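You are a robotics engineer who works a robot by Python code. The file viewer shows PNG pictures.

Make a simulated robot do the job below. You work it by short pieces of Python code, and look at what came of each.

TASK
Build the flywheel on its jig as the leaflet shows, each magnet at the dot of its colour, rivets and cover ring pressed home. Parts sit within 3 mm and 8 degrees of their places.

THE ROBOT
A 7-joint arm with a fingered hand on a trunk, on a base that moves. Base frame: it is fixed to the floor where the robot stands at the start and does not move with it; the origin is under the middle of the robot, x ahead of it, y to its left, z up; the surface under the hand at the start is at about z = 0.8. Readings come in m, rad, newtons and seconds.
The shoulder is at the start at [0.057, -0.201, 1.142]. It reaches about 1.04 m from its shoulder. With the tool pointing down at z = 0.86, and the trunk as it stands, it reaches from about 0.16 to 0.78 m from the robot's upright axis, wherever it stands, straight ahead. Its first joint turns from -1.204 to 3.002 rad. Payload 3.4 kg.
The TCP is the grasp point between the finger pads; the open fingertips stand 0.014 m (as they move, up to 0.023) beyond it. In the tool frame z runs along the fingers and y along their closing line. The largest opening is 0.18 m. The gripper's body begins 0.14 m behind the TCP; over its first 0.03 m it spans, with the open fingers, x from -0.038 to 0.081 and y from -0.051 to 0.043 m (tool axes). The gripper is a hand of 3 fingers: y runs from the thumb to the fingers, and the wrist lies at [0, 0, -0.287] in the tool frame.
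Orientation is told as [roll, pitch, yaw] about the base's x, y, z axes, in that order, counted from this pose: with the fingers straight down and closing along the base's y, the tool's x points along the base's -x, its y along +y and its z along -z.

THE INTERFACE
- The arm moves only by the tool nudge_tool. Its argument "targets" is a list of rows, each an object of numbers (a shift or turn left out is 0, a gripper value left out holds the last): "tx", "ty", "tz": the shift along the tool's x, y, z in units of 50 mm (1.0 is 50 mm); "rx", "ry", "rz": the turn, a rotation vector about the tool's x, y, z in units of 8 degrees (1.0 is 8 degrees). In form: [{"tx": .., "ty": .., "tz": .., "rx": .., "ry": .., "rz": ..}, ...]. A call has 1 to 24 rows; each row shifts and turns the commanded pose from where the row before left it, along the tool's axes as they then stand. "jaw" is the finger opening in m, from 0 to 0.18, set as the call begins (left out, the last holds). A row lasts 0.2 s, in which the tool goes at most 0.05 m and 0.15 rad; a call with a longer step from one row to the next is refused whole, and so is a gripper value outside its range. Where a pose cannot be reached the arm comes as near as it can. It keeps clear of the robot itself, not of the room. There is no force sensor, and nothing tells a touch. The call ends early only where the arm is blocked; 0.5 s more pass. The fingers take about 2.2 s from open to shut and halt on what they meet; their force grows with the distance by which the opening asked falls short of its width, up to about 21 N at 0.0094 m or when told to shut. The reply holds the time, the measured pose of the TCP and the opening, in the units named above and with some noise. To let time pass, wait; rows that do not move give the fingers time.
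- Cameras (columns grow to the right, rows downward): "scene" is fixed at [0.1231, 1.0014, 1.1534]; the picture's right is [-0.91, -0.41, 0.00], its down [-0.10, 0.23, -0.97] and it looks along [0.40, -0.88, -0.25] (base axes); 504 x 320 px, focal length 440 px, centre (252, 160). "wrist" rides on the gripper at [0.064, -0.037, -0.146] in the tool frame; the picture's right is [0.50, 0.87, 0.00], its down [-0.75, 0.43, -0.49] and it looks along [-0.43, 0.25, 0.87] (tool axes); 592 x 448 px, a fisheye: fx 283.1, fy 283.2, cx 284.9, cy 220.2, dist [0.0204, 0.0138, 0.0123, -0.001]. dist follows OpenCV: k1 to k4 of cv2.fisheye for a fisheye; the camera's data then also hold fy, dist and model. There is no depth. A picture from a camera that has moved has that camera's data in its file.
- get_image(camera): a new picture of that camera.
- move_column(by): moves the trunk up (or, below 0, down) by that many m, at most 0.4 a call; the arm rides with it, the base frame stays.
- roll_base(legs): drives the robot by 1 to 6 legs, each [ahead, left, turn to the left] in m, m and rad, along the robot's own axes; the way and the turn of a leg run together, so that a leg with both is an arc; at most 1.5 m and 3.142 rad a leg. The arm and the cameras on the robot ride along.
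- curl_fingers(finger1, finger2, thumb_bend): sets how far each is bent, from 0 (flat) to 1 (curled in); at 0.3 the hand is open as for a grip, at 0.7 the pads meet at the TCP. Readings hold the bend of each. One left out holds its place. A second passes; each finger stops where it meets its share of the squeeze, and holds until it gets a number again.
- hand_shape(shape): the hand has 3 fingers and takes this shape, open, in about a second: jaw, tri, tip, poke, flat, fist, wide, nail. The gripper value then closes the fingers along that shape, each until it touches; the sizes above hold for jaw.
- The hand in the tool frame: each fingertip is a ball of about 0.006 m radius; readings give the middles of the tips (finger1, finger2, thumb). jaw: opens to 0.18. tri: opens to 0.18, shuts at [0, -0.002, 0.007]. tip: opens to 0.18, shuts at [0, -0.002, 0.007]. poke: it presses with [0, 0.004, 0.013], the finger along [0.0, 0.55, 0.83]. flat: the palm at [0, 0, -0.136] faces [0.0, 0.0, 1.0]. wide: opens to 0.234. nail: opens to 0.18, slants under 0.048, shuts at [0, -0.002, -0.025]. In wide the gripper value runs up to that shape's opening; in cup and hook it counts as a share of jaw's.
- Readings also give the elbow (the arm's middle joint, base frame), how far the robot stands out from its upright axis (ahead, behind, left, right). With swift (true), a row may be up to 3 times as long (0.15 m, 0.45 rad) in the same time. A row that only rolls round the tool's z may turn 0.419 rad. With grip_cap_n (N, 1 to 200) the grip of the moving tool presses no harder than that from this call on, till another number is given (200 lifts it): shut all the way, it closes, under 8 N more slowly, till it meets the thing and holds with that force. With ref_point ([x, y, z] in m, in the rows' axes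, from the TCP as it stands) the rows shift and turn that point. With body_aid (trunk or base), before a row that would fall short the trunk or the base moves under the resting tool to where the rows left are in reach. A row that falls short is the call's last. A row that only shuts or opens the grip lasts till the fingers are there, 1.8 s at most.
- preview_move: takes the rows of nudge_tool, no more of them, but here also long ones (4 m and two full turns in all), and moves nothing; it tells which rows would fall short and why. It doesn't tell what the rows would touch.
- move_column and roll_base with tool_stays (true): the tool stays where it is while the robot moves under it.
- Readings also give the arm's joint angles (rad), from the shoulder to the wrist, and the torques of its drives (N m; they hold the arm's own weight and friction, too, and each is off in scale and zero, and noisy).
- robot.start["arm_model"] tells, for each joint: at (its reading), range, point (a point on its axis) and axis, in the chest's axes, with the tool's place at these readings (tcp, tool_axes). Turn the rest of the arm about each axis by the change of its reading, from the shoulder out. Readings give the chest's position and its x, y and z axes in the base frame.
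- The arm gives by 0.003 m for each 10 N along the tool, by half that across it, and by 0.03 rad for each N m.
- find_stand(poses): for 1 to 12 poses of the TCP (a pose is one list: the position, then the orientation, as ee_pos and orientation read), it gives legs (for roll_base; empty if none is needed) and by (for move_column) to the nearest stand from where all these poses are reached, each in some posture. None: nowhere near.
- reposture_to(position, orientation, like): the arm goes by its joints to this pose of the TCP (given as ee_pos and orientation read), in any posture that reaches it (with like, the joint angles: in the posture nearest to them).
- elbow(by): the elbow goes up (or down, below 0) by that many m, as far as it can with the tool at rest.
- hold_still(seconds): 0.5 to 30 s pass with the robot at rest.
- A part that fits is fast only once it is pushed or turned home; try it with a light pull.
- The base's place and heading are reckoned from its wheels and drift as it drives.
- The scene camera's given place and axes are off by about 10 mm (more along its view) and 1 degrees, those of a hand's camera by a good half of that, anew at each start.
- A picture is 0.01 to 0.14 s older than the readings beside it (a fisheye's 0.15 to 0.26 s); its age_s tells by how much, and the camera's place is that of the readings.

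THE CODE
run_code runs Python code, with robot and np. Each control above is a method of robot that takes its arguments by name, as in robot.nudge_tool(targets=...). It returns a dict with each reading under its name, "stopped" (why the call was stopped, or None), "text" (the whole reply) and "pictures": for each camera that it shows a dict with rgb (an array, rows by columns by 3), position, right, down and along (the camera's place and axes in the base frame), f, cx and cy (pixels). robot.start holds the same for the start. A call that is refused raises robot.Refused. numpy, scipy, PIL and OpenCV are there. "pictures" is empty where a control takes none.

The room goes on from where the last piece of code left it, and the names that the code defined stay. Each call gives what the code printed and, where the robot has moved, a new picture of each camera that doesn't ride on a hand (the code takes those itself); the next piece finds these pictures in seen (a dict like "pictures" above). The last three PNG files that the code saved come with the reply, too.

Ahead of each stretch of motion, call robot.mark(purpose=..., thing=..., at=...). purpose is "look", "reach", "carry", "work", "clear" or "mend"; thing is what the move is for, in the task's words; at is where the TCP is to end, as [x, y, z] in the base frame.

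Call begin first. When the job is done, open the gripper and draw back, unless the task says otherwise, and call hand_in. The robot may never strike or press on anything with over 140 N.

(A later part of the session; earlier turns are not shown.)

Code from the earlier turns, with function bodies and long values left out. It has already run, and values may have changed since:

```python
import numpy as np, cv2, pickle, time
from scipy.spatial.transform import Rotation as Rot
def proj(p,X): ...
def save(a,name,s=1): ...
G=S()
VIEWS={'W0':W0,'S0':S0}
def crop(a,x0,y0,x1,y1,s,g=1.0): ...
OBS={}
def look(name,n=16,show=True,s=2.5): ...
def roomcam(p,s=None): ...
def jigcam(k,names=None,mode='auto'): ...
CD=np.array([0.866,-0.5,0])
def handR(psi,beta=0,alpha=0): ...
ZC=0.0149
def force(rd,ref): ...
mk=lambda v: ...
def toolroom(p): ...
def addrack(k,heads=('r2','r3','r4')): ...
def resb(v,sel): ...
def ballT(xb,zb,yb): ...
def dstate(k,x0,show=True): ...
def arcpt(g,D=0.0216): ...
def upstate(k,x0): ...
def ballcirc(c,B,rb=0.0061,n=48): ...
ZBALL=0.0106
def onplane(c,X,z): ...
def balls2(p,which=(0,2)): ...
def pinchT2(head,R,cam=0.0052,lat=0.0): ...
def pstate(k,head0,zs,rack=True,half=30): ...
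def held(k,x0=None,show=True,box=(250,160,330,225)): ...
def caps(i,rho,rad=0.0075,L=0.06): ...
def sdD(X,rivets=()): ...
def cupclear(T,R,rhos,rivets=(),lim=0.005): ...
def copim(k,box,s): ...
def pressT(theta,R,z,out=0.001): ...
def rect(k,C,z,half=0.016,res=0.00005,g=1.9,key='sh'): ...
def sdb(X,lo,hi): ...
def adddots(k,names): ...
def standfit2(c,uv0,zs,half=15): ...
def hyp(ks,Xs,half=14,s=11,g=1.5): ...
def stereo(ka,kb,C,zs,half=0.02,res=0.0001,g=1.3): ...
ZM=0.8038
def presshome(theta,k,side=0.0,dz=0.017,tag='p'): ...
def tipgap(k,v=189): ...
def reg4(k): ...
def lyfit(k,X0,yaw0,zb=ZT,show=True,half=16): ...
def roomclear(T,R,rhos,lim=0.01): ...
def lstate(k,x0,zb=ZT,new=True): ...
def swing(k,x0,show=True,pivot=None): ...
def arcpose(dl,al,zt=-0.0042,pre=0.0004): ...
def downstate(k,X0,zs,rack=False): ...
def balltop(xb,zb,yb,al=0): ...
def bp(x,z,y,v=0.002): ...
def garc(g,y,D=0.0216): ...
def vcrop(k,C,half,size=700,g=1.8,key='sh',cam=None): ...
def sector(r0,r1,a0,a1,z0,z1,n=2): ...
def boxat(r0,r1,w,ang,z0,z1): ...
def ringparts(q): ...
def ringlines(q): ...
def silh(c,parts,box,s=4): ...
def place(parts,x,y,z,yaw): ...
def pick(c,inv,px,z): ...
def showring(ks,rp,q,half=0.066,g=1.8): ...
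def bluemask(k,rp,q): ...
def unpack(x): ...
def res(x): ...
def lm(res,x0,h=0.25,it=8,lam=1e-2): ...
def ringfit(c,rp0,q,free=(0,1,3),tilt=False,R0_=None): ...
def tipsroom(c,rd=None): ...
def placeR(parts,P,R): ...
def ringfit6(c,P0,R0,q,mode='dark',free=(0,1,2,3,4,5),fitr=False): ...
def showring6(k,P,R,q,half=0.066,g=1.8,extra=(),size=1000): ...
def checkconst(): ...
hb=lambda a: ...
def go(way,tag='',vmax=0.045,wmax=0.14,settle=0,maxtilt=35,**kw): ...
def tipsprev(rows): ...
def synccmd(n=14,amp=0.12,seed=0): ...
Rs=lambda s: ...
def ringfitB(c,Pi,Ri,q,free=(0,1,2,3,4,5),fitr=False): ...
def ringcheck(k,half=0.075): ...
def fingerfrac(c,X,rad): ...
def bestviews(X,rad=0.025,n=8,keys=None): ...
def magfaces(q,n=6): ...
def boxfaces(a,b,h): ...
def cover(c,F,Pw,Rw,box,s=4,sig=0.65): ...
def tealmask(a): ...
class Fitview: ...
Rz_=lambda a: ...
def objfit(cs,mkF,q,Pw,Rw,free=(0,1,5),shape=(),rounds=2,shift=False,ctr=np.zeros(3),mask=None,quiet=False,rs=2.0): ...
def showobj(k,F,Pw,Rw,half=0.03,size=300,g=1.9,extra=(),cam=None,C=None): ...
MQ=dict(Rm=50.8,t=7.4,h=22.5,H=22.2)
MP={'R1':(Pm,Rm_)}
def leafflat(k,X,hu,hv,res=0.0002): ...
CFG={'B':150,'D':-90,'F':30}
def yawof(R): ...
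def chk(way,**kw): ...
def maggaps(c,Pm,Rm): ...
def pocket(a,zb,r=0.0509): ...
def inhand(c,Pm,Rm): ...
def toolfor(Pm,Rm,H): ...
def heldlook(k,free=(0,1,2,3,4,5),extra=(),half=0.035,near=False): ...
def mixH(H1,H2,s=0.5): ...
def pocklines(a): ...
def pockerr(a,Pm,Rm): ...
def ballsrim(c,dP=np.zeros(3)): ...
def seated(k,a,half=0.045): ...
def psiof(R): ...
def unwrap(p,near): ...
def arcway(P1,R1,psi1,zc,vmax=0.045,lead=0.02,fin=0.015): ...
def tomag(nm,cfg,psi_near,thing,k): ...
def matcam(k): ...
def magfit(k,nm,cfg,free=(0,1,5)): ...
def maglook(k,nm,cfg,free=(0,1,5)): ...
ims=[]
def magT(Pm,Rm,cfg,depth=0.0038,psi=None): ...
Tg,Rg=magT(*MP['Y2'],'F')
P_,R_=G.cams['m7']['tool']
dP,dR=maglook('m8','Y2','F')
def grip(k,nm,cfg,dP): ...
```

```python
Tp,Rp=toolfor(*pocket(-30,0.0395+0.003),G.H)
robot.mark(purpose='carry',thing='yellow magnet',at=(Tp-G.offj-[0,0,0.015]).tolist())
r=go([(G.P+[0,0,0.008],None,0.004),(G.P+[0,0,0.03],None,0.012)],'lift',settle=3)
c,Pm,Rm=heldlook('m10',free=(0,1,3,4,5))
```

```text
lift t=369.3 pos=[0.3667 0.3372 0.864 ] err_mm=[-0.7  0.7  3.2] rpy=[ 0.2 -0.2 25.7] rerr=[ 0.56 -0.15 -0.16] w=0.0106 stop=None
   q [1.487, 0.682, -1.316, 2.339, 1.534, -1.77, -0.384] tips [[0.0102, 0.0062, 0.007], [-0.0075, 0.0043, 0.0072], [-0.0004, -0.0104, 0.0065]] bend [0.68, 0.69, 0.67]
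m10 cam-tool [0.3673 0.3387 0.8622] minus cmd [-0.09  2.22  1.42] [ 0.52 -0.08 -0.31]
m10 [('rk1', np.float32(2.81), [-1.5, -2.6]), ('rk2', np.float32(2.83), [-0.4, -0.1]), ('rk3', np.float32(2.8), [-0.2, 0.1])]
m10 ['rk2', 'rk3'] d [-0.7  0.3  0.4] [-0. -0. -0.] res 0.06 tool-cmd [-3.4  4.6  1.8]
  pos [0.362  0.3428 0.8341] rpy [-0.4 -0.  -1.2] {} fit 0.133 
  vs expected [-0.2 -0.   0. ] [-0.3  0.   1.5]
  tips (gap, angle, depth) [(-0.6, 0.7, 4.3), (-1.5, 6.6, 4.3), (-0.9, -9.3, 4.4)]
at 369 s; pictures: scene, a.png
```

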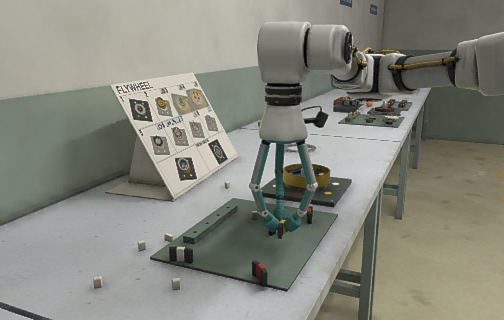

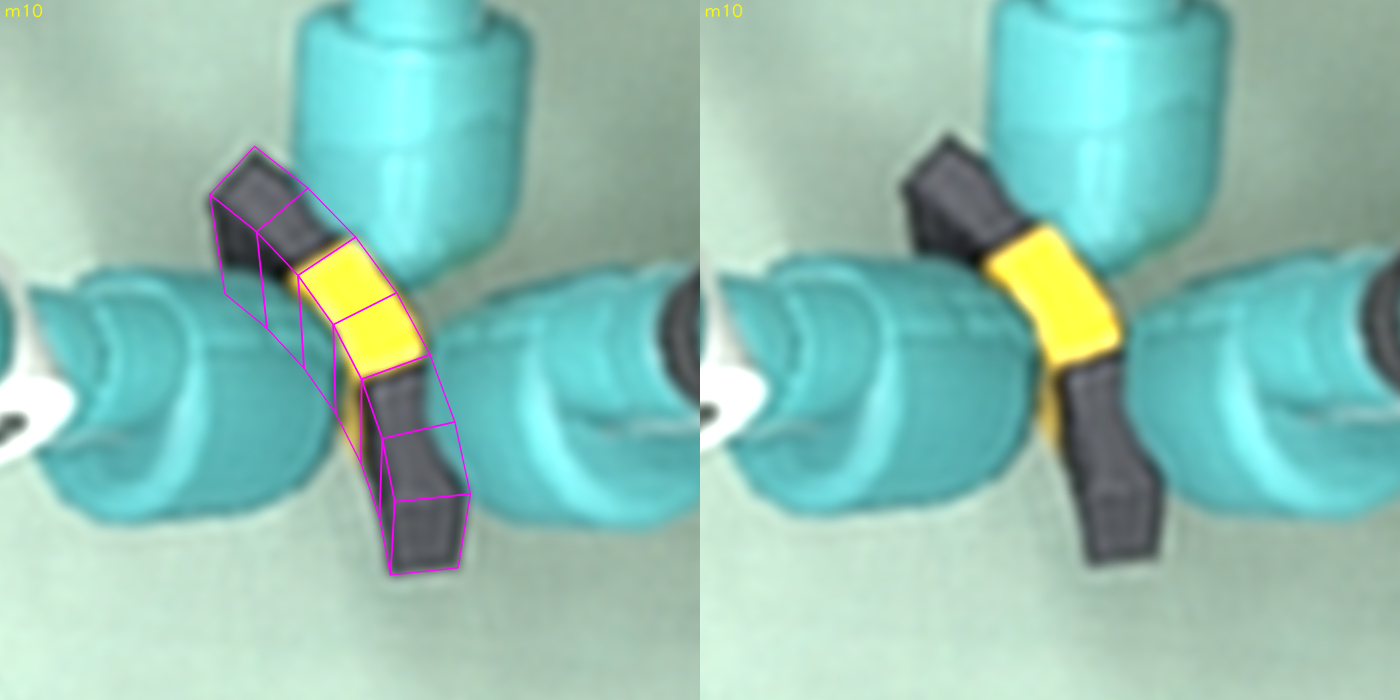

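```python
G.H=inhand(c,Pm,Rm)
def topocket(a,k,lift=False):
    Tp,Rp=toolfor(*pocket(a,0.0395+0.003,r=0.0505),G.H); Tc=Tp-G.offj; Rc=Rot.from_rotvec(np.radians([-0.4,0,0.0])).as_matrix()@Rp; psi=unwrap(psiof(Rc),G.psi)
    P_sv=G.P.copy(); pre=[]
    if lift:
        pre=[(G.P+[0,0,0.006],G.R.copy(),0.003),(G.P+[0,0,0.028],G.R.copy(),0.011)]; G.P=pre[-1][0].copy()
    way=pre+arcway(Tc,Rc,psi,0.891,vmax=0.04,lead=0.05); G.P=P_sv
    assert chk(way); r=go(way,'carry',settle=4); G.psi=psi; assert not r['stopped']
    c,Pm,Rm=heldlook(k,free=(0,1,5),near=True,extra=pocklines(a),half=0.045); v,e=pockerr(a,Pm,Rm); return c,v,e
c,v,e=topocket(-30,'m11')
```

```text
carry t=372.6 pos=[ 0.473  -0.0329  0.8803] err_mm=[-0.1  0.4 -0.2] rpy=[ 0.1 -0.3 -2.8] rerr=[-0.05 -0.    0.35] w=0.0115 stop=None
   q [1.51, 1.246, -1.281, 1.871, 1.543, -1.695, -0.906] tips [[0.0106, 0.0057, 0.0069], [-0.0078, 0.0054, 0.007], [0.0003, -0.0097, 0.0054]] bend [0.68, 0.69, 0.67]
m11 cam-tool [ 0.4731 -0.0328  0.8806] minus cmd [-0.02  0.54  0.12] [ 0.07 -0.08  0.23]
m11 ['Yn', 'Wn', 'Rr'] d [-0.5  0.2 -1.2] [-0.   -0.01  0.01] res 0.05 tool-cmd [-3.1  2.9 -1. ]
  pos [ 0.4692 -0.0277  0.851 ] rpy [ -0.2  -0.2 -29.3] {} fit 0.183 
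  vs expected [0.1 0.3 0. ] [-0.  -0.   0.2]
  tips (gap, angle, depth) [(-0.6, -0.6, 4.3), (-1.5, 7.3, 4.2), (-1.7, -9.4, 4.4)]
  bottom: radial -0.9 tangential 0.3 height 24.0; tilt about n -0.2, top outward -0.2, yaw 0.5
at 373 s; pictures: scene, a.png
```

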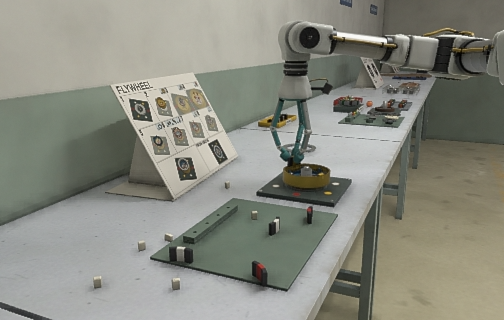

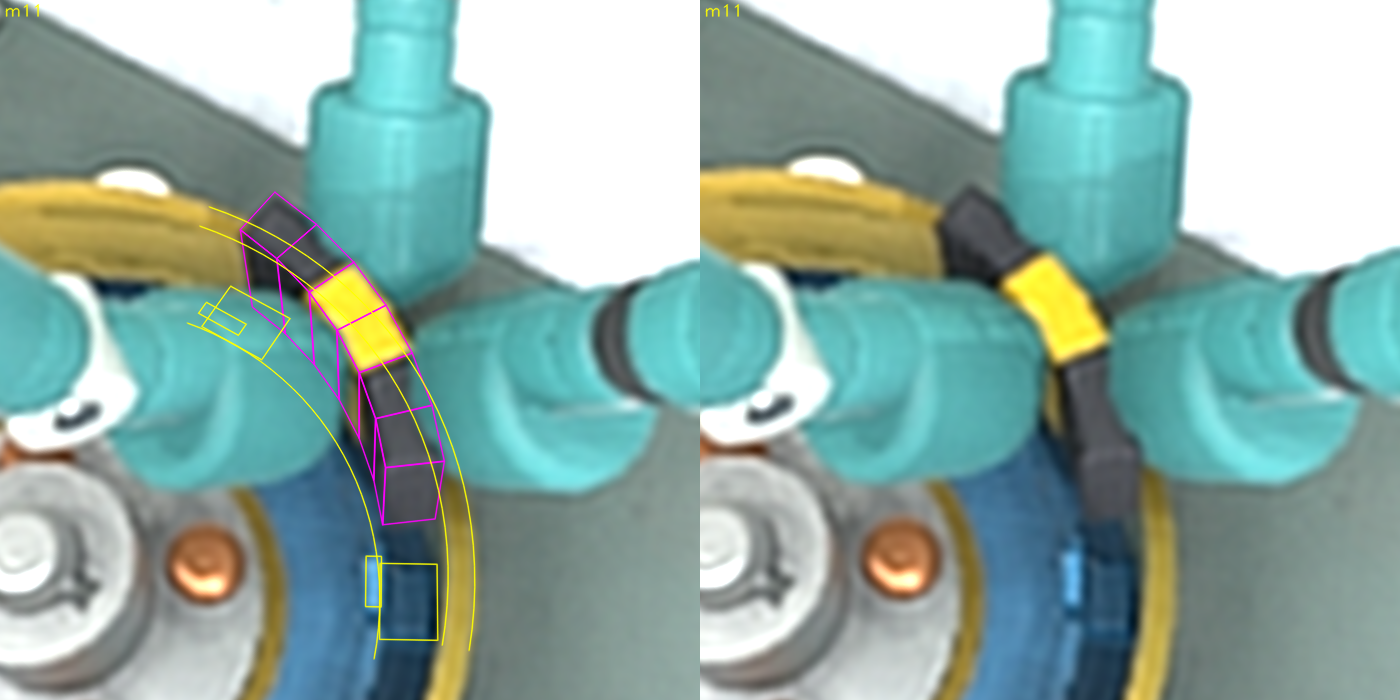

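```python
def insert(a,c,v,e,k):
    Pt,Rt=pocket(a,0); dP=-Rt@np.array([v[0]+0.1,v[1],0])*1e-3; dz=-0.008
    while min(ballsrim(c,dP+[0,0,dz]))>0.7 and dz>-0.02: dz-=0.0001
    ref=G.last; Rn=Rz_(-e[2])@G.R
    r=go([(G.P+dP*0.6+[0,0,-0.003],Rn),(G.P+dP+[0,0,dz],Rn,0.004)],'in',settle=3); print('  F',force(G.last,ref))
    c,Pm,Rm=heldlook(k,free=(0,1,5),near=True,extra=pocklines(a),half=0.045); v,e=pockerr(a,Pm,Rm); print('  rim clearance',list(map(float,ballsrim(c)))); return c,v,e
c,v,e=insert(-30,c,v,e,'m12')
```

```text
in t=374.1 pos=[ 0.4744 -0.0334  0.8679] err_mm=[0.8 0.6 0.4] rpy=[ 0.2 -0.2 -3.3] rerr=[0.01 0.11 0.25] w=0.0104 stop=None
   q [1.489, 1.248, -1.288, 1.869, 1.531, -1.672, -0.902] tips [[0.0101, 0.0063, 0.0069], [-0.0078, 0.0054, 0.007], [-0.0002, -0.01, 0.0071]] bend [0.68, 0.69, 0.67]
  F [0.2 0.4 0.2]
m12 cam-tool [ 0.4718 -0.0336  0.868 ] minus cmd [-1.79  0.43  0.5 ] [0.09 0.11 0.17]
m12 ['Yn', 'Wn', 'Rr'] d [ 1.   0.  -1.4] [-0.01 -0.02  0.02] res 0.05 tool-cmd [-3.5  2.5 -0.9]
  pos [ 0.469  -0.0287  0.8382] rpy [ -0.3  -0.1 -28.9] {} fit 0.281 
  vs expected [-0.2  0.3  0. ] [-0.  -0.   1.2]
  tips (gap, angle, depth) [(-1.0, 0.8, 4.3), (-1.2, 7.3, 4.2), (-1.1, -9.4, 4.4)]
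  bottom: radial -0.5 tangential -0.6 height 11.2; tilt about n -0.3, top outward -0.1, yaw 0.9
  rim clearance [8.9, 0.9, 0.9]
at 374 s; pictures: scene, a.png
```

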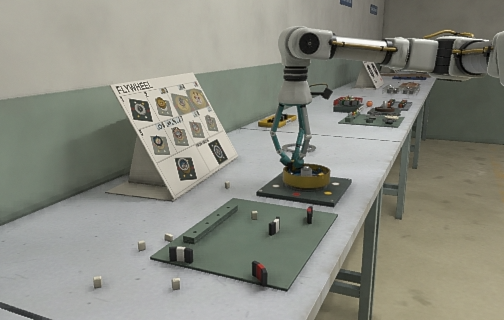

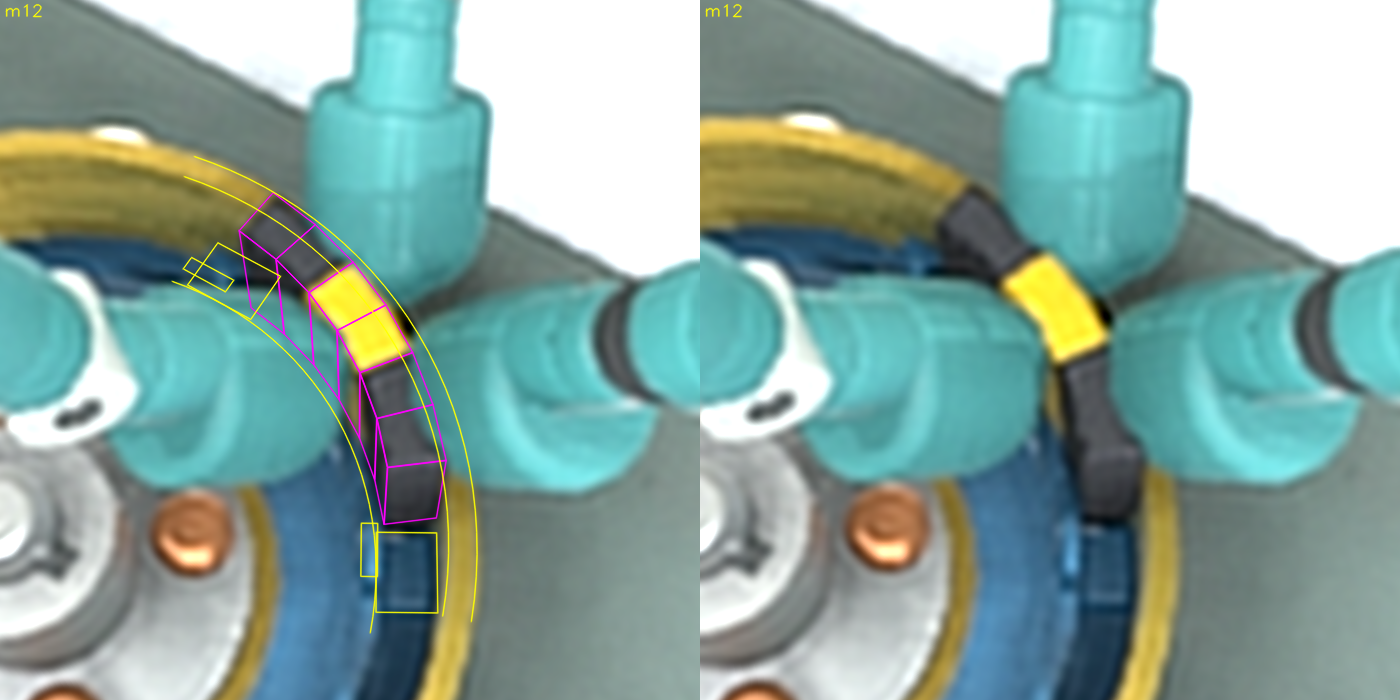

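```python
def letgo(a,c,v,e,k,thing):
    Pt,Rt=pocket(a,0)
    if abs(v[0]-0.1)>0.5 or abs(v[1])>0.5 or min(ballsrim(c))>1.5:
        dP=-Rt@np.array([v[0]-0.1,v[1],0])*1e-3; dP[2]=-max(min(ballsrim(c))-0.6,0)*1e-3
        go([(G.P+dP,Rz_(-0.5*e[2])@G.R)],'trim',settle=1)
    robot.mark(purpose='clear',thing=thing,at=(G.P+[0,0,0.015]).tolist())
    r=go([(G.P,None)],'open',settle=3,jaw=0.028,grip_cap_n=8)
    return seated(k,a)
c=letgo(-30,c,v,e,'m13','yellow magnet')
```

```text
trim t=374.7 pos=[ 0.4746 -0.0338  0.868 ] err_mm=[ 0.2 -0.1  0.8] rpy=[ 0.5 -0.6 -3.7] rerr=[ 0.27 -0.31  0.3 ] w=0.0103 stop=None
   q [1.487, 1.25, -1.286, 1.869, 1.531, -1.663, -0.895] tips [[0.0101, 0.0063, 0.0069], [-0.0078, 0.0054, 0.007], [-0.0002, -0.01, 0.0071]] bend [0.68, 0.69, 0.67]
open t=376.5 pos=[ 0.4748 -0.0338  0.8682] err_mm=[ 0.4 -0.1  1. ] rpy=[ 0.5 -0.6 -3.7] rerr=[ 0.27 -0.31  0.3 ] w=0.0282 stop=None
   q [1.487, 1.25, -1.286, 1.868, 1.531, -1.663, -0.895] tips [[0.0169, 0.0102, 0.0077], [-0.0179, 0.0103, 0.0067], [0.0002, -0.0201, 0.0067]] bend [0.64, 0.64, 0.64]
m13 cam-tool [ 0.4738 -0.0334  0.8672] minus cmd [-0.66  0.39  0.01] [ 0.36 -0.27  0.12]
m13 ['Yn', 'Wn', 'Rr'] d [ 0.7  0.2 -0.3] [-0.01 -0.01  0.04] res 0.06 tool-cmd [-2.6  2.6 -0.3]
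at 377 s; pictures: scene, a.png
```

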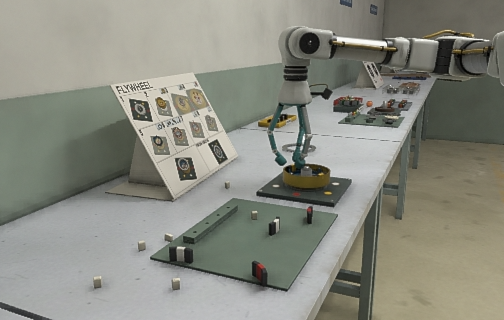

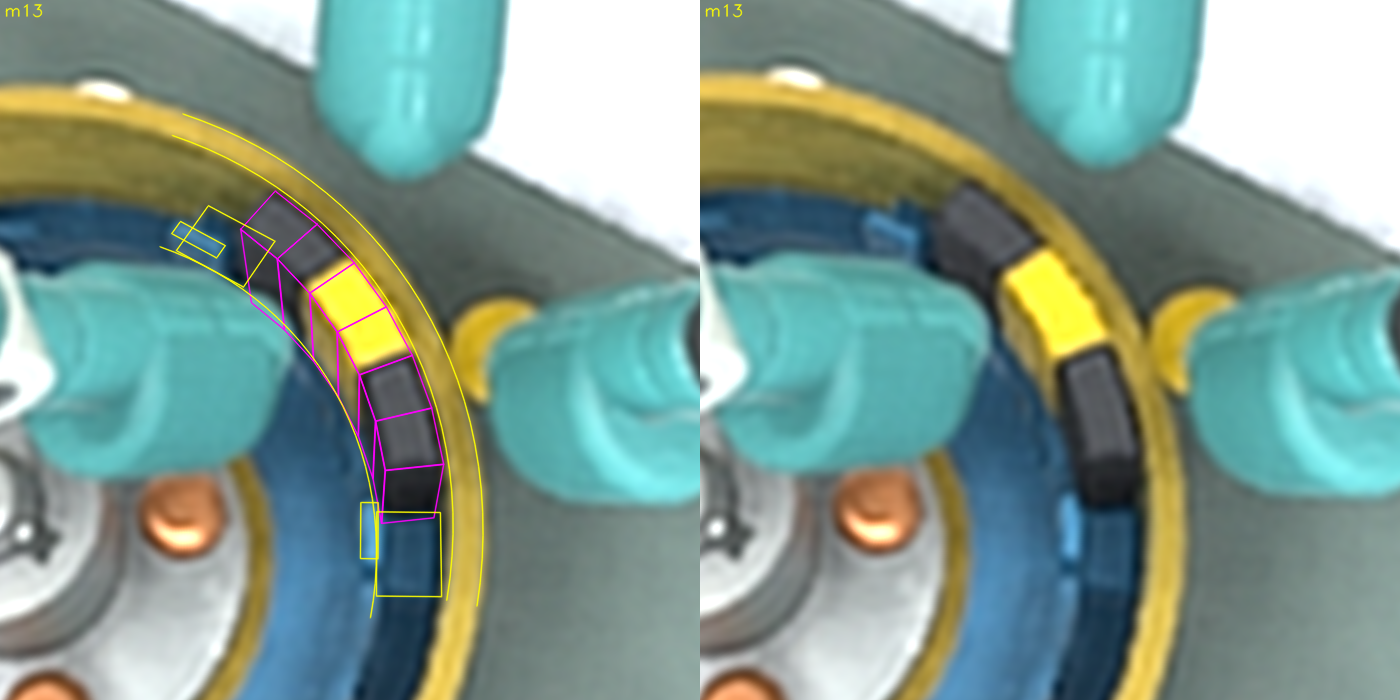

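```python
G.offm=np.array([-0.0032,0.0038,0.0017])
dP,dR=tomag('W1','B',-31,'white magnet','m14')
save(crop(VIEWS['m14']['sh'],0,0,592,448,2,1.3),'b.png')
```

```text
reach t=379.6 pos=[0.3985 0.2743 0.8514] err_mm=[0.8 0.9 3.3] rpy=[  0.5   0.3 -31.2] rerr=[0.62 0.03 0.14] w=0.0282 stop=None
   q [1.513, 0.84, -1.374, 2.292, 1.52, -1.691, 0.412] tips [[0.0169, 0.0102, 0.0077], [-0.0179, 0.0103, 0.0067], [0.0002, -0.0201, 0.0067]] bend [0.64, 0.64, 0.64]
m14 cam-tool [0.3986 0.2741 0.8509] minus cmd [0.81 0.69 2.76] [0.43 0.02 0.16]
m14 [('rk0', np.float32(2.78), [-2.2, 0.9]), ('rk1', np.float32(2.72), [-2.4, 1.0]), ('rk3', np.float32(2.81), [-2.3, 1.0])]
m14 ['rk0', 'rk1', 'rk3', 'Wf', 'Rl', 'Yn'] d [-0.8  2.5 -0.5] [ 0.05  0.01 -0.1 ] res 0.11 tool-cmd [-2.6  5.3  2.3]
  pos [0.3987 0.2777 0.8038] rpy [  0.    0.  178.9] {} fit 0.225 
  moved [0.6 0.6 0. ]
  to go [ -0.1  -0.9 -17.6] [-0.48 -0.03  0.22]
  tips (gap, angle, depth) [(4.6, -16.4, -13.9), (9.0, -1.6, -13.7), (4.8, 14.4, -13.6)]
at 380 s; pictures: scene, a.png, b.png
```

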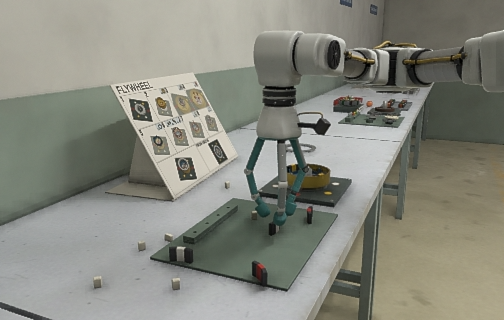

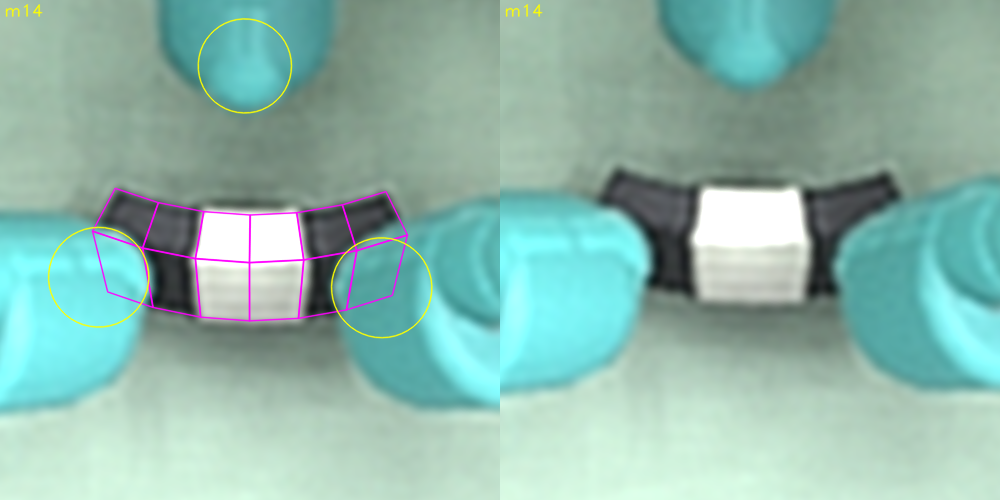

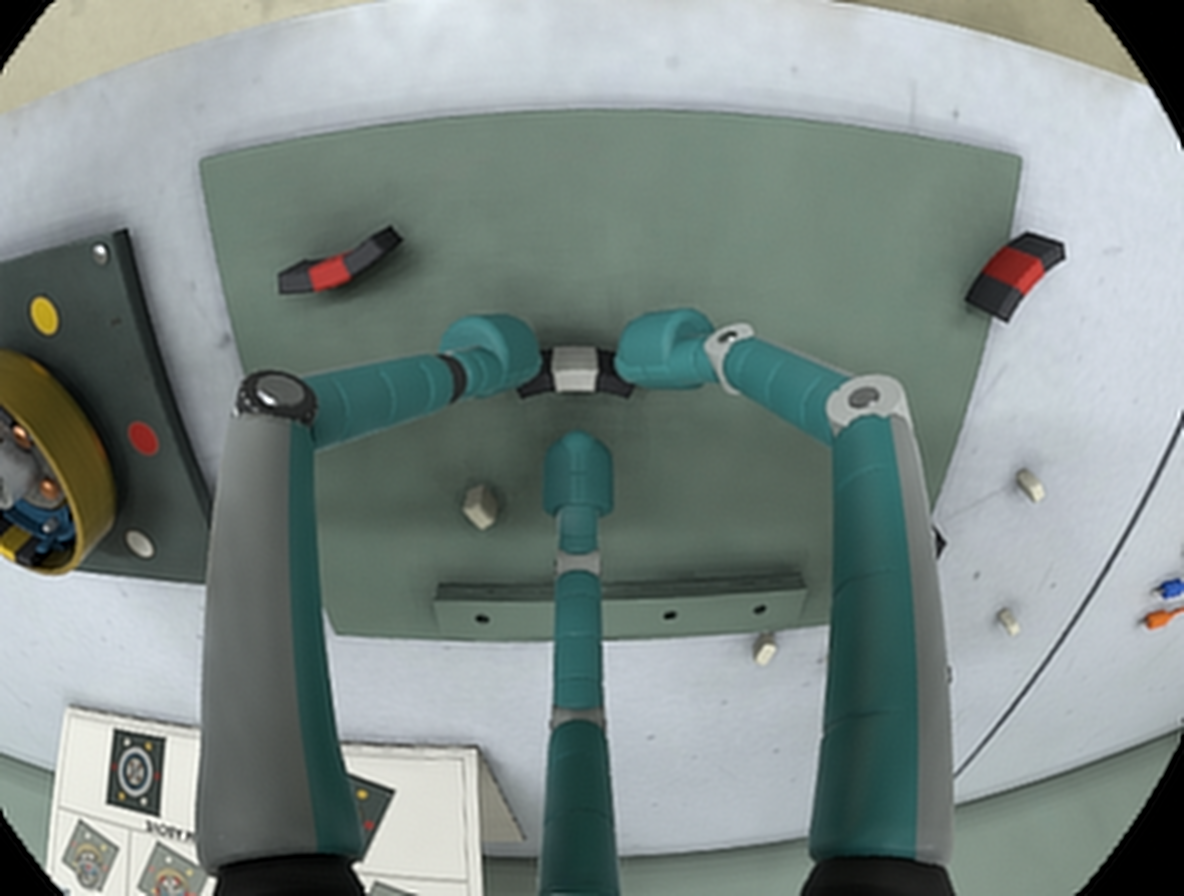

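```python
def down(k,nm,cfg,dP,dR):
    r=go([(G.P+dP*[1,1,0.35],dR@G.R,0.008),(G.P+dP+[0,0,0.0003],dR@G.R,0.008)],'down',settle=3)
    return maglook(k,nm,cfg)
dP,dR=down('m15','W1','B',dP,dR)
if np.abs(dP).max()<0.0018: grip('m16','W1','B',dP)
```

```text
down t=380.9 pos=[0.3981 0.2742 0.834 ] err_mm=[0.4 1.7 3.2] rpy=[  0.2   0.1 -31.2] rerr=[ 0.66 -0.01 -0.01] w=0.0282 stop=None
   q [1.484, 0.838, -1.396, 2.292, 1.471, -1.677, 0.41] tips [[0.0169, 0.0102, 0.0077], [-0.0179, 0.0103, 0.0067], [0.0002, -0.0201, 0.0067]] bend [0.64, 0.64, 0.64]
m15 cam-tool [0.3983 0.275  0.8334] minus cmd [0.65 2.54 2.56] [ 0.62 -0.13  0.01]
m15 [('rk0', np.float32(2.84), [-0.1, 1.2]), ('rk1', np.float32(2.82), [-0.3, 1.4]), ('rk3', np.float32(2.79), [-0.4, 1.4])]
m15 ['rk0', 'rk1', 'rk3', 'Wf', 'Rl', 'Yn'] d [-0.8  0.6 -0.8] [-0.02  0.05 -0.11] res 0.11 tool-cmd [-2.8  5.2  1.7]
  pos [0.3989 0.2776 0.8038] rpy [  0.    0.  179.3] {} fit 0.294 
  moved [ 0.2 -0.   0. ]
  to go [0.4 0.  0.2] [-0.12  0.11  0.56]
  tips (gap, angle, depth) [(4.6, -15.5, 4.0), (8.6, 0.4, 4.0), (5.6, 15.1, 4.1)]
close t=382.9 pos=[0.3982 0.2742 0.8342] err_mm=[0.1 1.7 3.3] rpy=[  0.2   0.1 -31.2] rerr=[ 0.66 -0.01 -0.01] w=0.0109 stop=None
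   q [1.484, 0.838, -1.396, 2.292, 1.471, -1.677, 0.41] tips [[0.0072, 0.0045, 0.0065], [-0.0101, 0.0054, 0.0075], [0.0, -0.0105, 0.0062]] bend [0.7, 0.68, 0.68]
m16 cam-tool [0.3984 0.275  0.8336] minus cmd [0.29 2.53 2.68] [ 0.63 -0.15  0.  ]
m16 [('rk0', np.float32(2.81), [-0.1, 1.2]), ('rk1', np.float32(2.81), [-0.2, 1.5]), ('rk3', np.float32(2.85), [-0.2, 1.4])]
m16 ['rk0', 'rk1', 'rk3', 'Wf', 'Rl', 'Yn'] d [-1.   0.5 -0.8] [-0.01  0.03 -0.12] res 0.17 tool-cmd [-3.3  5.1  1.9]
  pos [0.3981 0.2765 0.8038] rpy [  2.5  -2.8 175.4] {} fit 0.117 
  moved [-0.8 -1.1  0. ]
  to go [-0.3 -0.8  0. ] [-0.13  0.14 -3.35]
  tips (gap, angle, depth) [(-2.0, -7.2, 3.7), (-0.9, -0.5, 3.2), (-1.4, 9.0, 4.5)]
  pos [0.3991 0.2773 0.8038] rpy [  0.    0.  176.9] {} fit 0.129
at 383 s; pictures: scene, a.png
```

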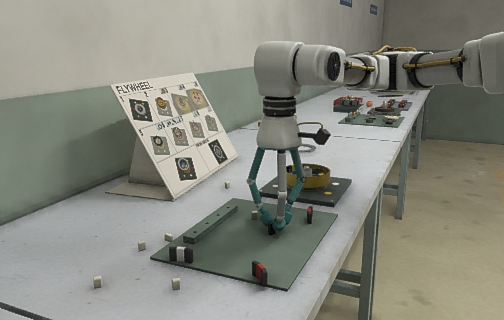

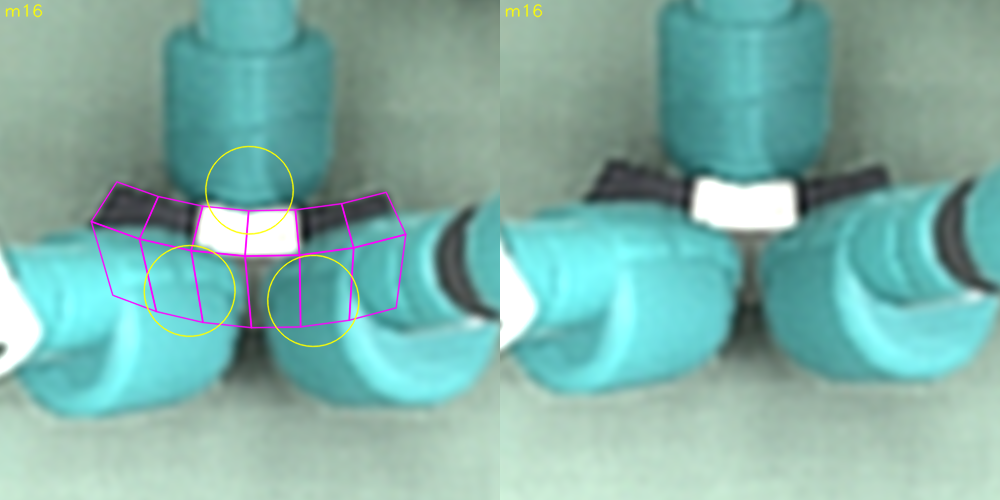

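```python
Tp,Rp=toolfor(*pocket(210,0.0395+0.003),G.H)
robot.mark(purpose='carry',thing='white magnet',at=(Tp-G.offj-[0,0,0.015]).tolist())
c,v,e=topocket(210,'m17',lift=True)
```

```text
carry t=386.6 pos=[ 0.3824 -0.0344  0.8824] err_mm=[ 1.4 -1.3  1.3] rpy=[-0.1 -0.2  2. ] rerr=[ 0.1  -0.13 -0.05] w=0.0107 stop=None
   q [1.45, 1.468, -1.23, 2.161, 1.597, -1.669, -0.916] tips [[0.0072, 0.0045, 0.0065], [-0.0101, 0.0054, 0.0075], [-0.0003, -0.0108, 0.0068]] bend [0.69, 0.68, 0.68]
m17 cam-tool [ 0.3814 -0.0326  0.8808] minus cmd [ 0.44  0.57 -0.36] [ 0.11 -0.16 -0.08]
m17 ['L6', 'Wn', 'Rr'] d [0.  0.2 0.3] [ 0.01 -0.02  0.05] res 0.19 tool-cmd [-2.2  2.9 -0.1]
  pos [ 0.3824 -0.0283  0.852 ] rpy [   0.3    0.  -152.8] {} fit 0.183 
  vs expected [-0.3 -0.1  0. ] [ 0.   0.  -2.9]
  tips (gap, angle, depth) [(-2.0, -6.9, 3.7), (-0.7, -0.6, 3.7), (-1.9, 9.9, 3.8)]
  bottom: radial -0.9 tangential 0.1 height 25.0; tilt about n 0.3, top outward 0.0, yaw -3.0
at 387 s; pictures: scene, a.png
```

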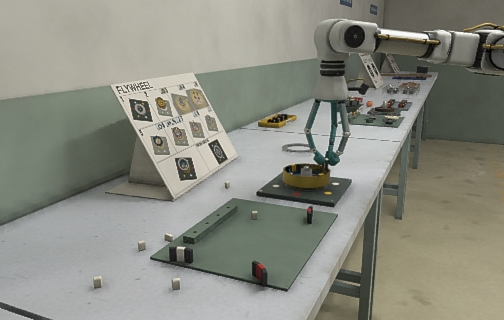

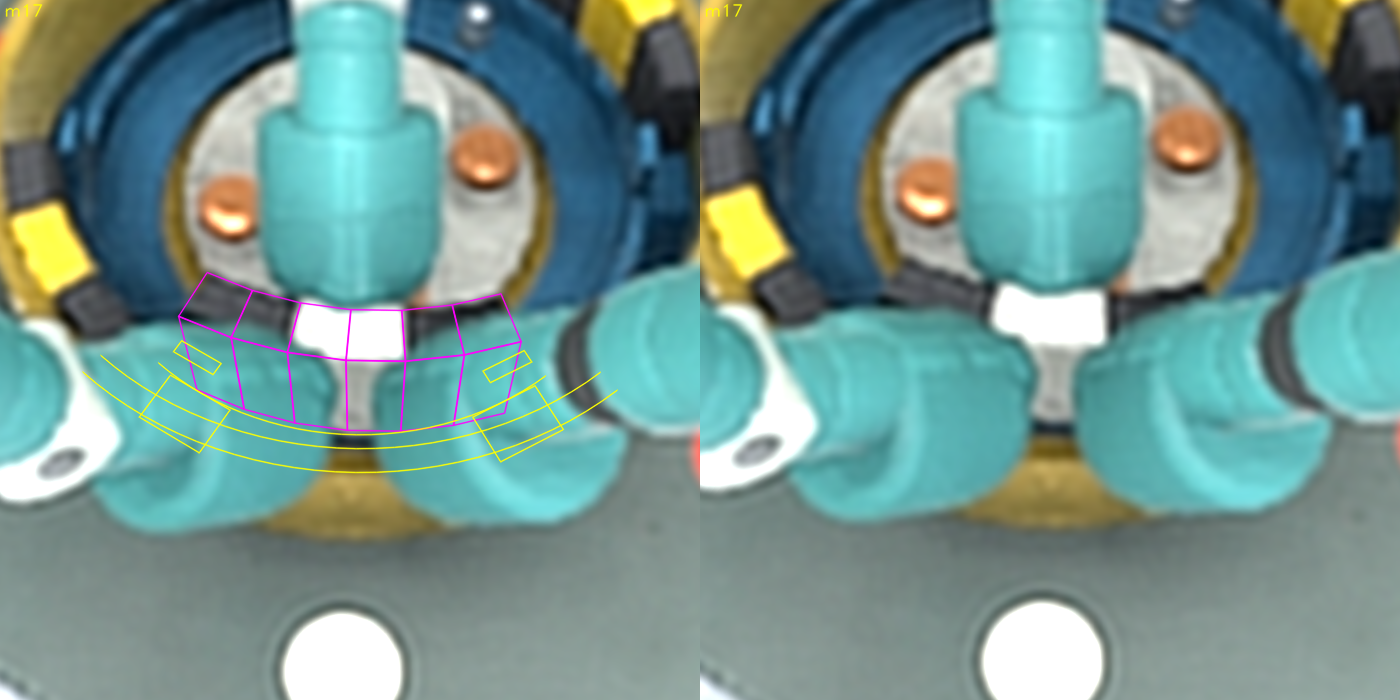

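```python
def heldlook(k,free=(0,1,2,3,4,5),extra=(),half=0.035,near=False):
    p=look(k,n=20,show=False); c=jigcam(k) if near else matcam(k); P_,R_=c['tool']; Pi,Ri=P_+R_@G.H[0],R_@G.H[1]
    q1,Pm,Rm=objfit([c],magfaces,MQ,Pi,Ri,rounds=2,free=free,ctr=np.array([0,0,0.018])); print('  vs expected',np.round((Pm-Pi)*1e3,1),np.degrees(Rot.from_matrix(Rm@Ri.T).as_rotvec()).round(1)); maggaps(c,Pm,Rm); c['mag']=(Pm,Rm)
    save(np.hstack([showobj(k,magfaces(MQ),Pm,Rm,size=600,g=2.3,extra=extra,half=half),vcrop(k,Pm+Rm@[-0.0013,0,0.011],half,size=600,g=2.3)[0]]),'a.png'); return c,Pm,Rm
Pt,Rt=pocket(210,ZC+0.0025); G.H=inhand(c,Pt+Rt@v*1e-3,Rt@Rot.from_rotvec(np.radians(e)).as_matrix())
c,v,e=insert(210,c,v,e,'m18')
```

```text
in t=388.1 pos=[ 0.3819 -0.0326  0.8677] err_mm=[1.6 0.9 1.1] rpy=[ 0.  -0.2  4.9] rerr=[ 0.22 -0.12 -0.11] w=0.0106 stop=None
   q [1.422, 1.473, -1.243, 2.166, 1.574, -1.634, -0.967] tips [[0.0072, 0.0045, 0.0065], [-0.0101, 0.0054, 0.0075], [-0.0003, -0.0108, 0.0068]] bend [0.69, 0.68, 0.68]
  F [-0.   0.2  0.9]
m18 cam-tool [ 0.3808 -0.0311  0.8673] minus cmd [0.58 2.39 0.73] [ 0.16 -0.21 -0.23]
m18 ['L6', 'Wn', 'Rr'] d [-0.8 -1.5 -0.8] [-0.02  0.03  0.04] res 0.21 tool-cmd [-2.9  3.  -0. ]
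  pos [ 0.3809 -0.0283  0.8375] rpy [   0.3    0.  -146.9] {} fit 0.457 
  vs expected [0.  0.1 0. ] [-0.  -0.   3.1]
  tips (gap, angle, depth) [(-2.3, -7.3, 3.7), (-0.7, 0.1, 3.7), (-1.4, 9.4, 3.8)]
  bottom: radial 0.4 tangential -0.7 height 10.6; tilt about n 0.3, top outward 0.0, yaw 2.9
  rim clearance [0.8, 8.2, 0.9]
at 388 s; pictures: scene, a.png
```

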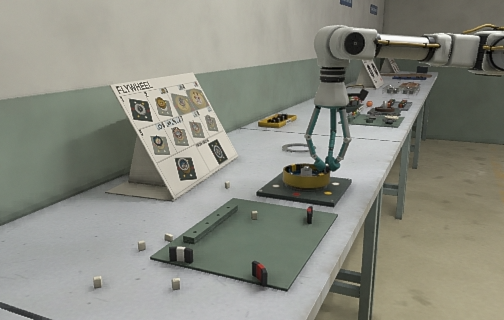

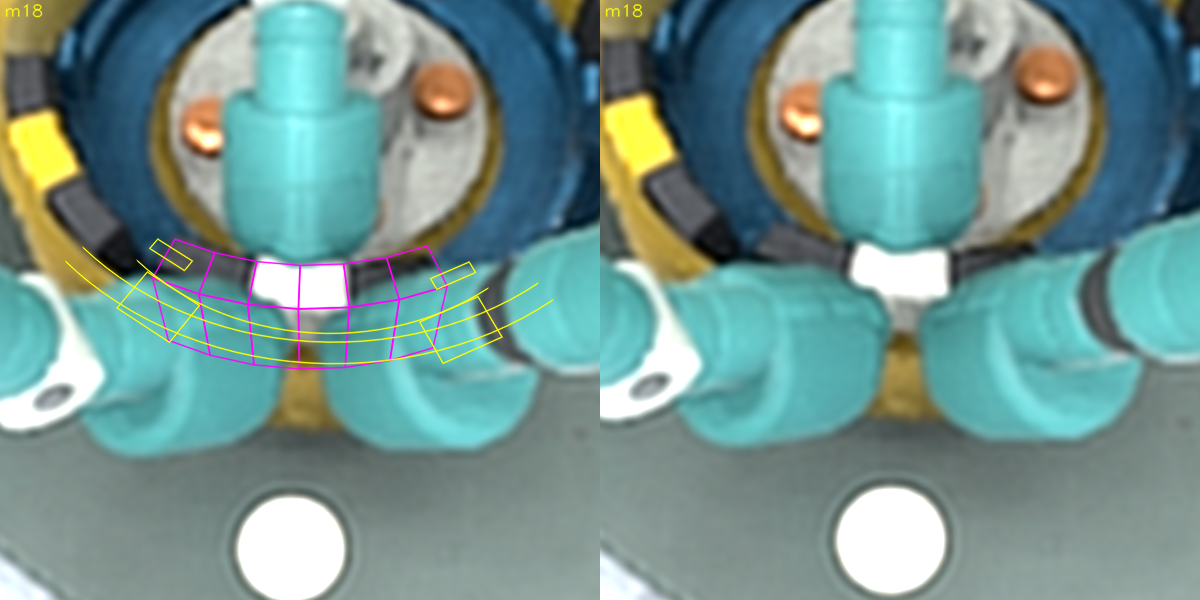

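```python
P_,R_=c['tool']; v,e=pockerr(210,P_+R_@G.H[0],R_@G.H[1])
c=letgo(210,c,v,e,'m19','white magnet')
```

```text
bottom: radial 0.5 tangential -0.7 height 10.6; tilt about n 0.3, top outward 0.0, yaw -0.2
trim t=388.7 pos=[ 0.3817 -0.0329  0.8673] err_mm=[0.8 1.  0.9] rpy=[ 0.  -0.2  4.9] rerr=[ 0.22 -0.12 -0.18] w=0.0106 stop=None
   q [1.422, 1.473, -1.243, 2.162, 1.574, -1.634, -0.97] tips [[0.0072, 0.0045, 0.0065], [-0.0101, 0.0054, 0.0075], [-0.0003, -0.0108, 0.0068]] bend [0.69, 0.68, 0.68]
open t=390.4 pos=[ 0.3818 -0.033   0.8673] err_mm=[0.9 0.9 0.9] rpy=[ 0.  -0.2  4.9] rerr=[ 0.22 -0.12 -0.18] w=0.0297 stop=None
   q [1.422, 1.473, -1.243, 2.161, 1.574, -1.634, -0.97] tips [[0.0162, 0.0099, 0.0071], [-0.018, 0.01, 0.0077], [0.0, -0.0202, 0.0067]] bend [0.64, 0.64, 0.63]
m19 cam-tool [ 0.3805 -0.0338  0.8667] minus cmd [-0.37  0.09  0.31] [ 0.22 -0.06 -0.26]
m19 ['L6', 'Wn'] d [0.2 0.3 0. ] [-0.   -0.    0.05] res 0.09 tool-cmd [-2.8  2.5  0.3]
at 390 s; pictures: scene, a.png
```

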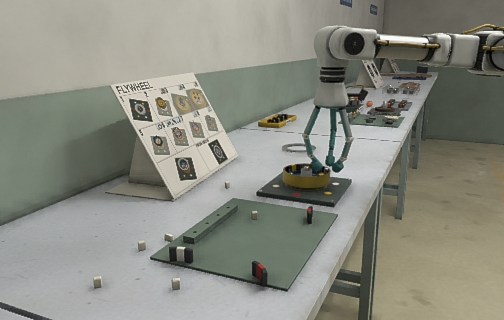

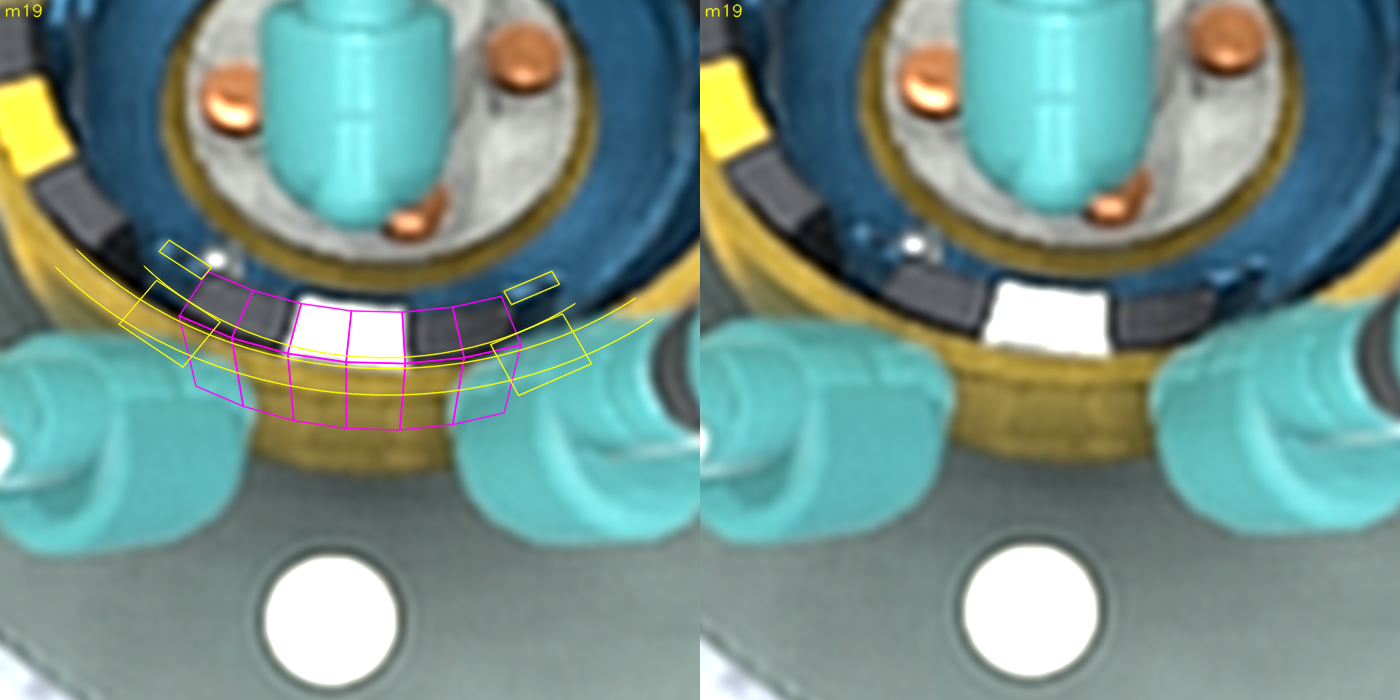

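```python
G.psi=psiof(G.R); G.offm=np.array([-0.003,0.0045,0.0017])
q1,Pm,Rm=objfit([G.cams['m14'],G.cams['m15']],magfaces,MQ,*MP['R1'],rounds=2); MP['R1']=(Pm,Rm)
dP,dR=tomag('R1','D',-75,'red magnet','m20')
save(crop(VIEWS['m20']['sh'],0,0,592,448,2,1.3),'b.png')
```

```text
pos [0.3577 0.1977 0.8038] rpy [ 0.  0. 14.] {} fit 0.177 
reach t=394.1 pos=[0.3623 0.1956 0.8498] err_mm=[0.6 0.8 1.7] rpy=[  0.3   0.3 -75.9] rerr=[ 0.4  -0.19  0.05] w=0.0297 stop=None
   q [1.494, 1.086, -1.347, 2.429, 1.536, -1.667, 1.086] tips [[0.0162, 0.0099, 0.0071], [-0.018, 0.01, 0.0077], [0.0, -0.0202, 0.0067]] bend [0.64, 0.64, 0.63]
m20 cam-tool [0.3617 0.1955 0.8504] minus cmd [0.06 0.65 2.33] [ 0.27 -0.2   0.01]
m20 [('rk0', np.float32(2.81), [-0.9, 1.8]), ('rk1', np.float32(2.81), [-0.8, 2.0]), ('rk2', np.float32(2.84), [-1.1, 2.1])]
m20 ['rk0', 'rk1', 'rk2', 'Wf', 'Rl', 'Yn'] d [-0.3  2.1 -1. ] [ 0.02 -0.01 -0.05] res 0.16 tool-cmd [-2.8  4.9  1.4]
  pos [0.3579 0.1979 0.8038] rpy [ 0.  0. 14.] {} fit 0.126 
  moved [0.2 0.1 0. ]
  to go [  0.   -0.2 -16.7] [-0.29  0.22 -0.03]
  tips (gap, angle, depth) [(4.6, 14.7, -13.0), (5.0, -15.7, -12.8), (8.4, 0.5, -12.8)]
at 394 s; pictures: scene, a.png, b.png
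```

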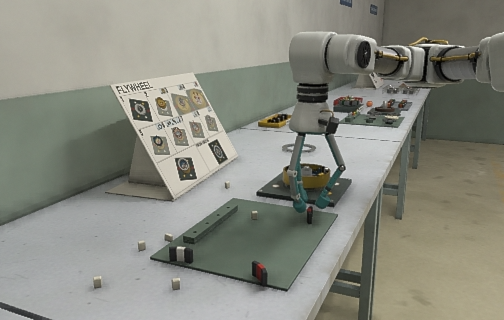

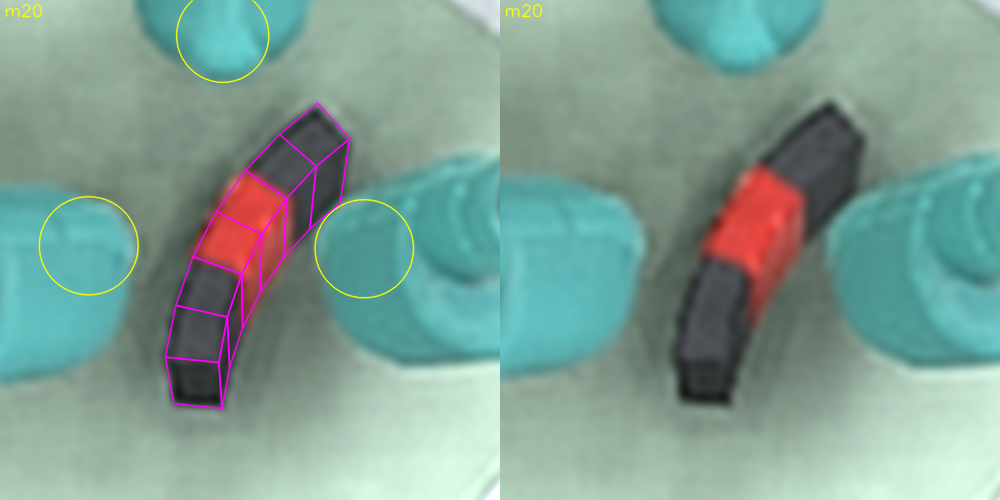

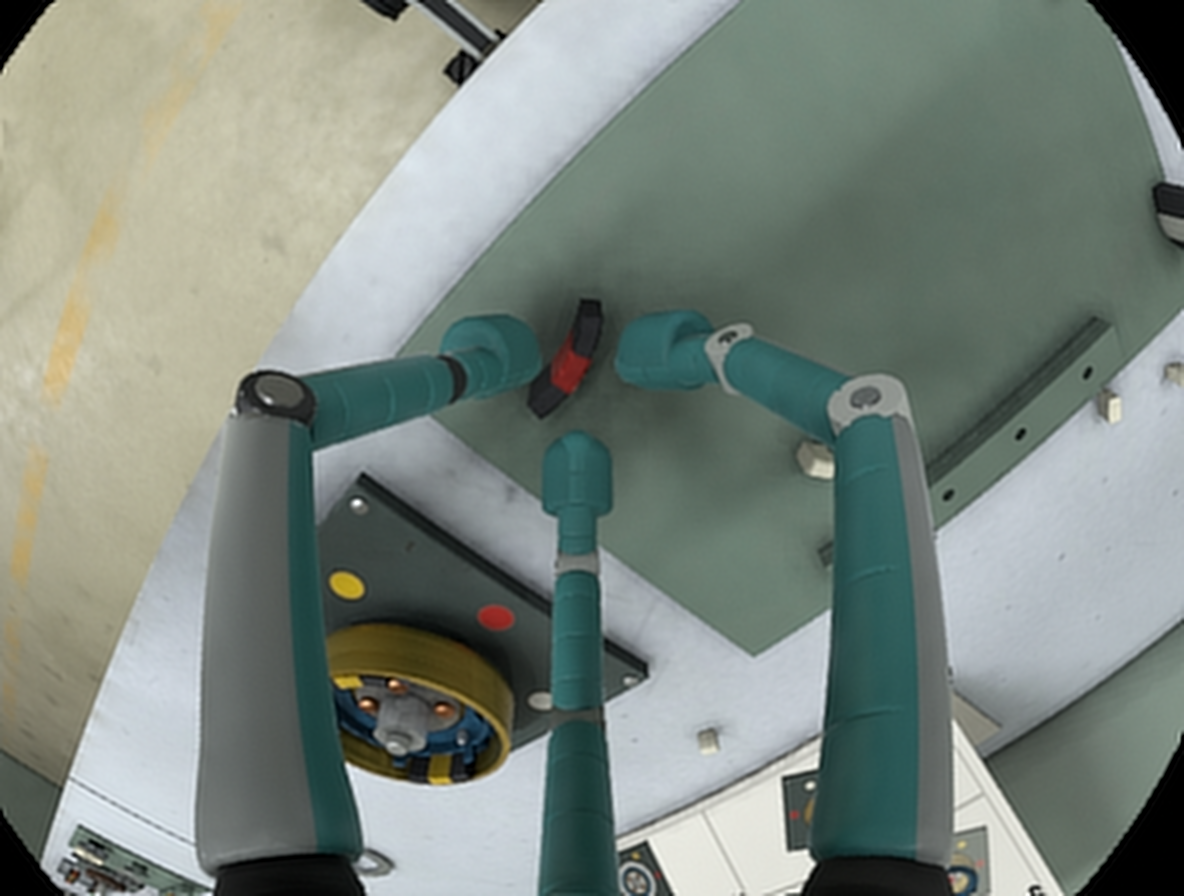

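```python
dP,dR=down('m21','R1','D',dP,dR)
if np.abs(dP).max()<0.0018: grip('m22','R1','D',dP)
```

```text
down t=395.4 pos=[0.3626 0.1964 0.8357] err_mm=[0.9 1.8 4. ] rpy=[ -0.2   0.3 -75.9] rerr=[0.51 0.08 0.08] w=0.0297 stop=None
   q [1.463, 1.082, -1.367, 2.419, 1.499, -1.653, 1.079] tips [[0.0162, 0.0099, 0.0071], [-0.018, 0.01, 0.0077], [0.0, -0.0202, 0.0067]] bend [0.64, 0.64, 0.63]
m21 cam-tool [0.3613 0.1967 0.8332] minus cmd [-0.37  2.14  1.46] [0.57 0.06 0.05]
m21 [('rk0', np.float32(2.85), [-0.7, 0.9]), ('rk1', np.float32(2.86), [-0.7, 0.9]), ('rk2', np.float32(2.87), [-0.9, 0.8])]
m21 ['rk0', 'rk1', 'rk2', 'Wf', 'Rl', 'Yn'] d [-0.3  1.   0.3] [-0.07  0.02 -0.  ] res 0.26 tool-cmd [-3.3  5.2  1.8]
  pos [0.3579 0.1978 0.8038] rpy [ 0.   0.  14.1] {} fit 0.15 
  moved [-0.  -0.1  0. ]
  to go [ 0.4 -0.4 -0.7] [-0.22 -0.29  0.04]
  tips (gap, angle, depth) [(4.3, 15.0, 3.1), (4.5, -15.6, 3.2), (8.8, 1.0, 3.0)]
close t=397.2 pos=[0.3631 0.1946 0.8349] err_mm=[1.  0.4 3.5] rpy=[ -0.2   0.3 -75.9] rerr=[0.51 0.08 0.08] w=0.0099 stop=None
   q [1.463, 1.084, -1.367, 2.419, 1.497, -1.651, 1.077] tips [[0.0077, 0.0052, 0.0076], [-0.0076, 0.0044, 0.0056], [-0.0004, -0.0112, 0.007]] bend [0.69, 0.69, 0.67]
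m22 cam-tool [0.3623 0.196  0.8337] minus cmd [0.16 1.85 2.27] [0.52 0.04 0.06]
m22 [('rk0', np.float32(2.83), [-0.1, 1.2]), ('rk1', np.float32(2.85), [-0.1, 1.4]), ('rk2', np.float32(2.88), [-0.2, 1.2])]
m22 ['rk0', 'rk1', 'rk2', 'Wf', 'Rl'] d [-0.5  0.9 -0.6] [-0.03 -0.01 -0.02] res 0.17 tool-cmd [-3.   4.8  1.7]
  pos [0.3572 0.1966 0.8038] rpy [ 0.3  1.1 10.2] {} fit 0.126 
  moved [-0.7 -1.2  0. ]
  to go [-0.9 -0.9 -0.3] [-0.22 -0.24 -3.87]
  tips (gap, angle, depth) [(-1.4, 8.8, 3.4), (-1.5, -6.2, 3.4), (-1.3, -0.3, 3.6)]
  pos [0.3574 0.1966 0.8038] rpy [ 0.   0.  10.6] {} fit 0.126
at 397 s; pictures: scene, a.png
```

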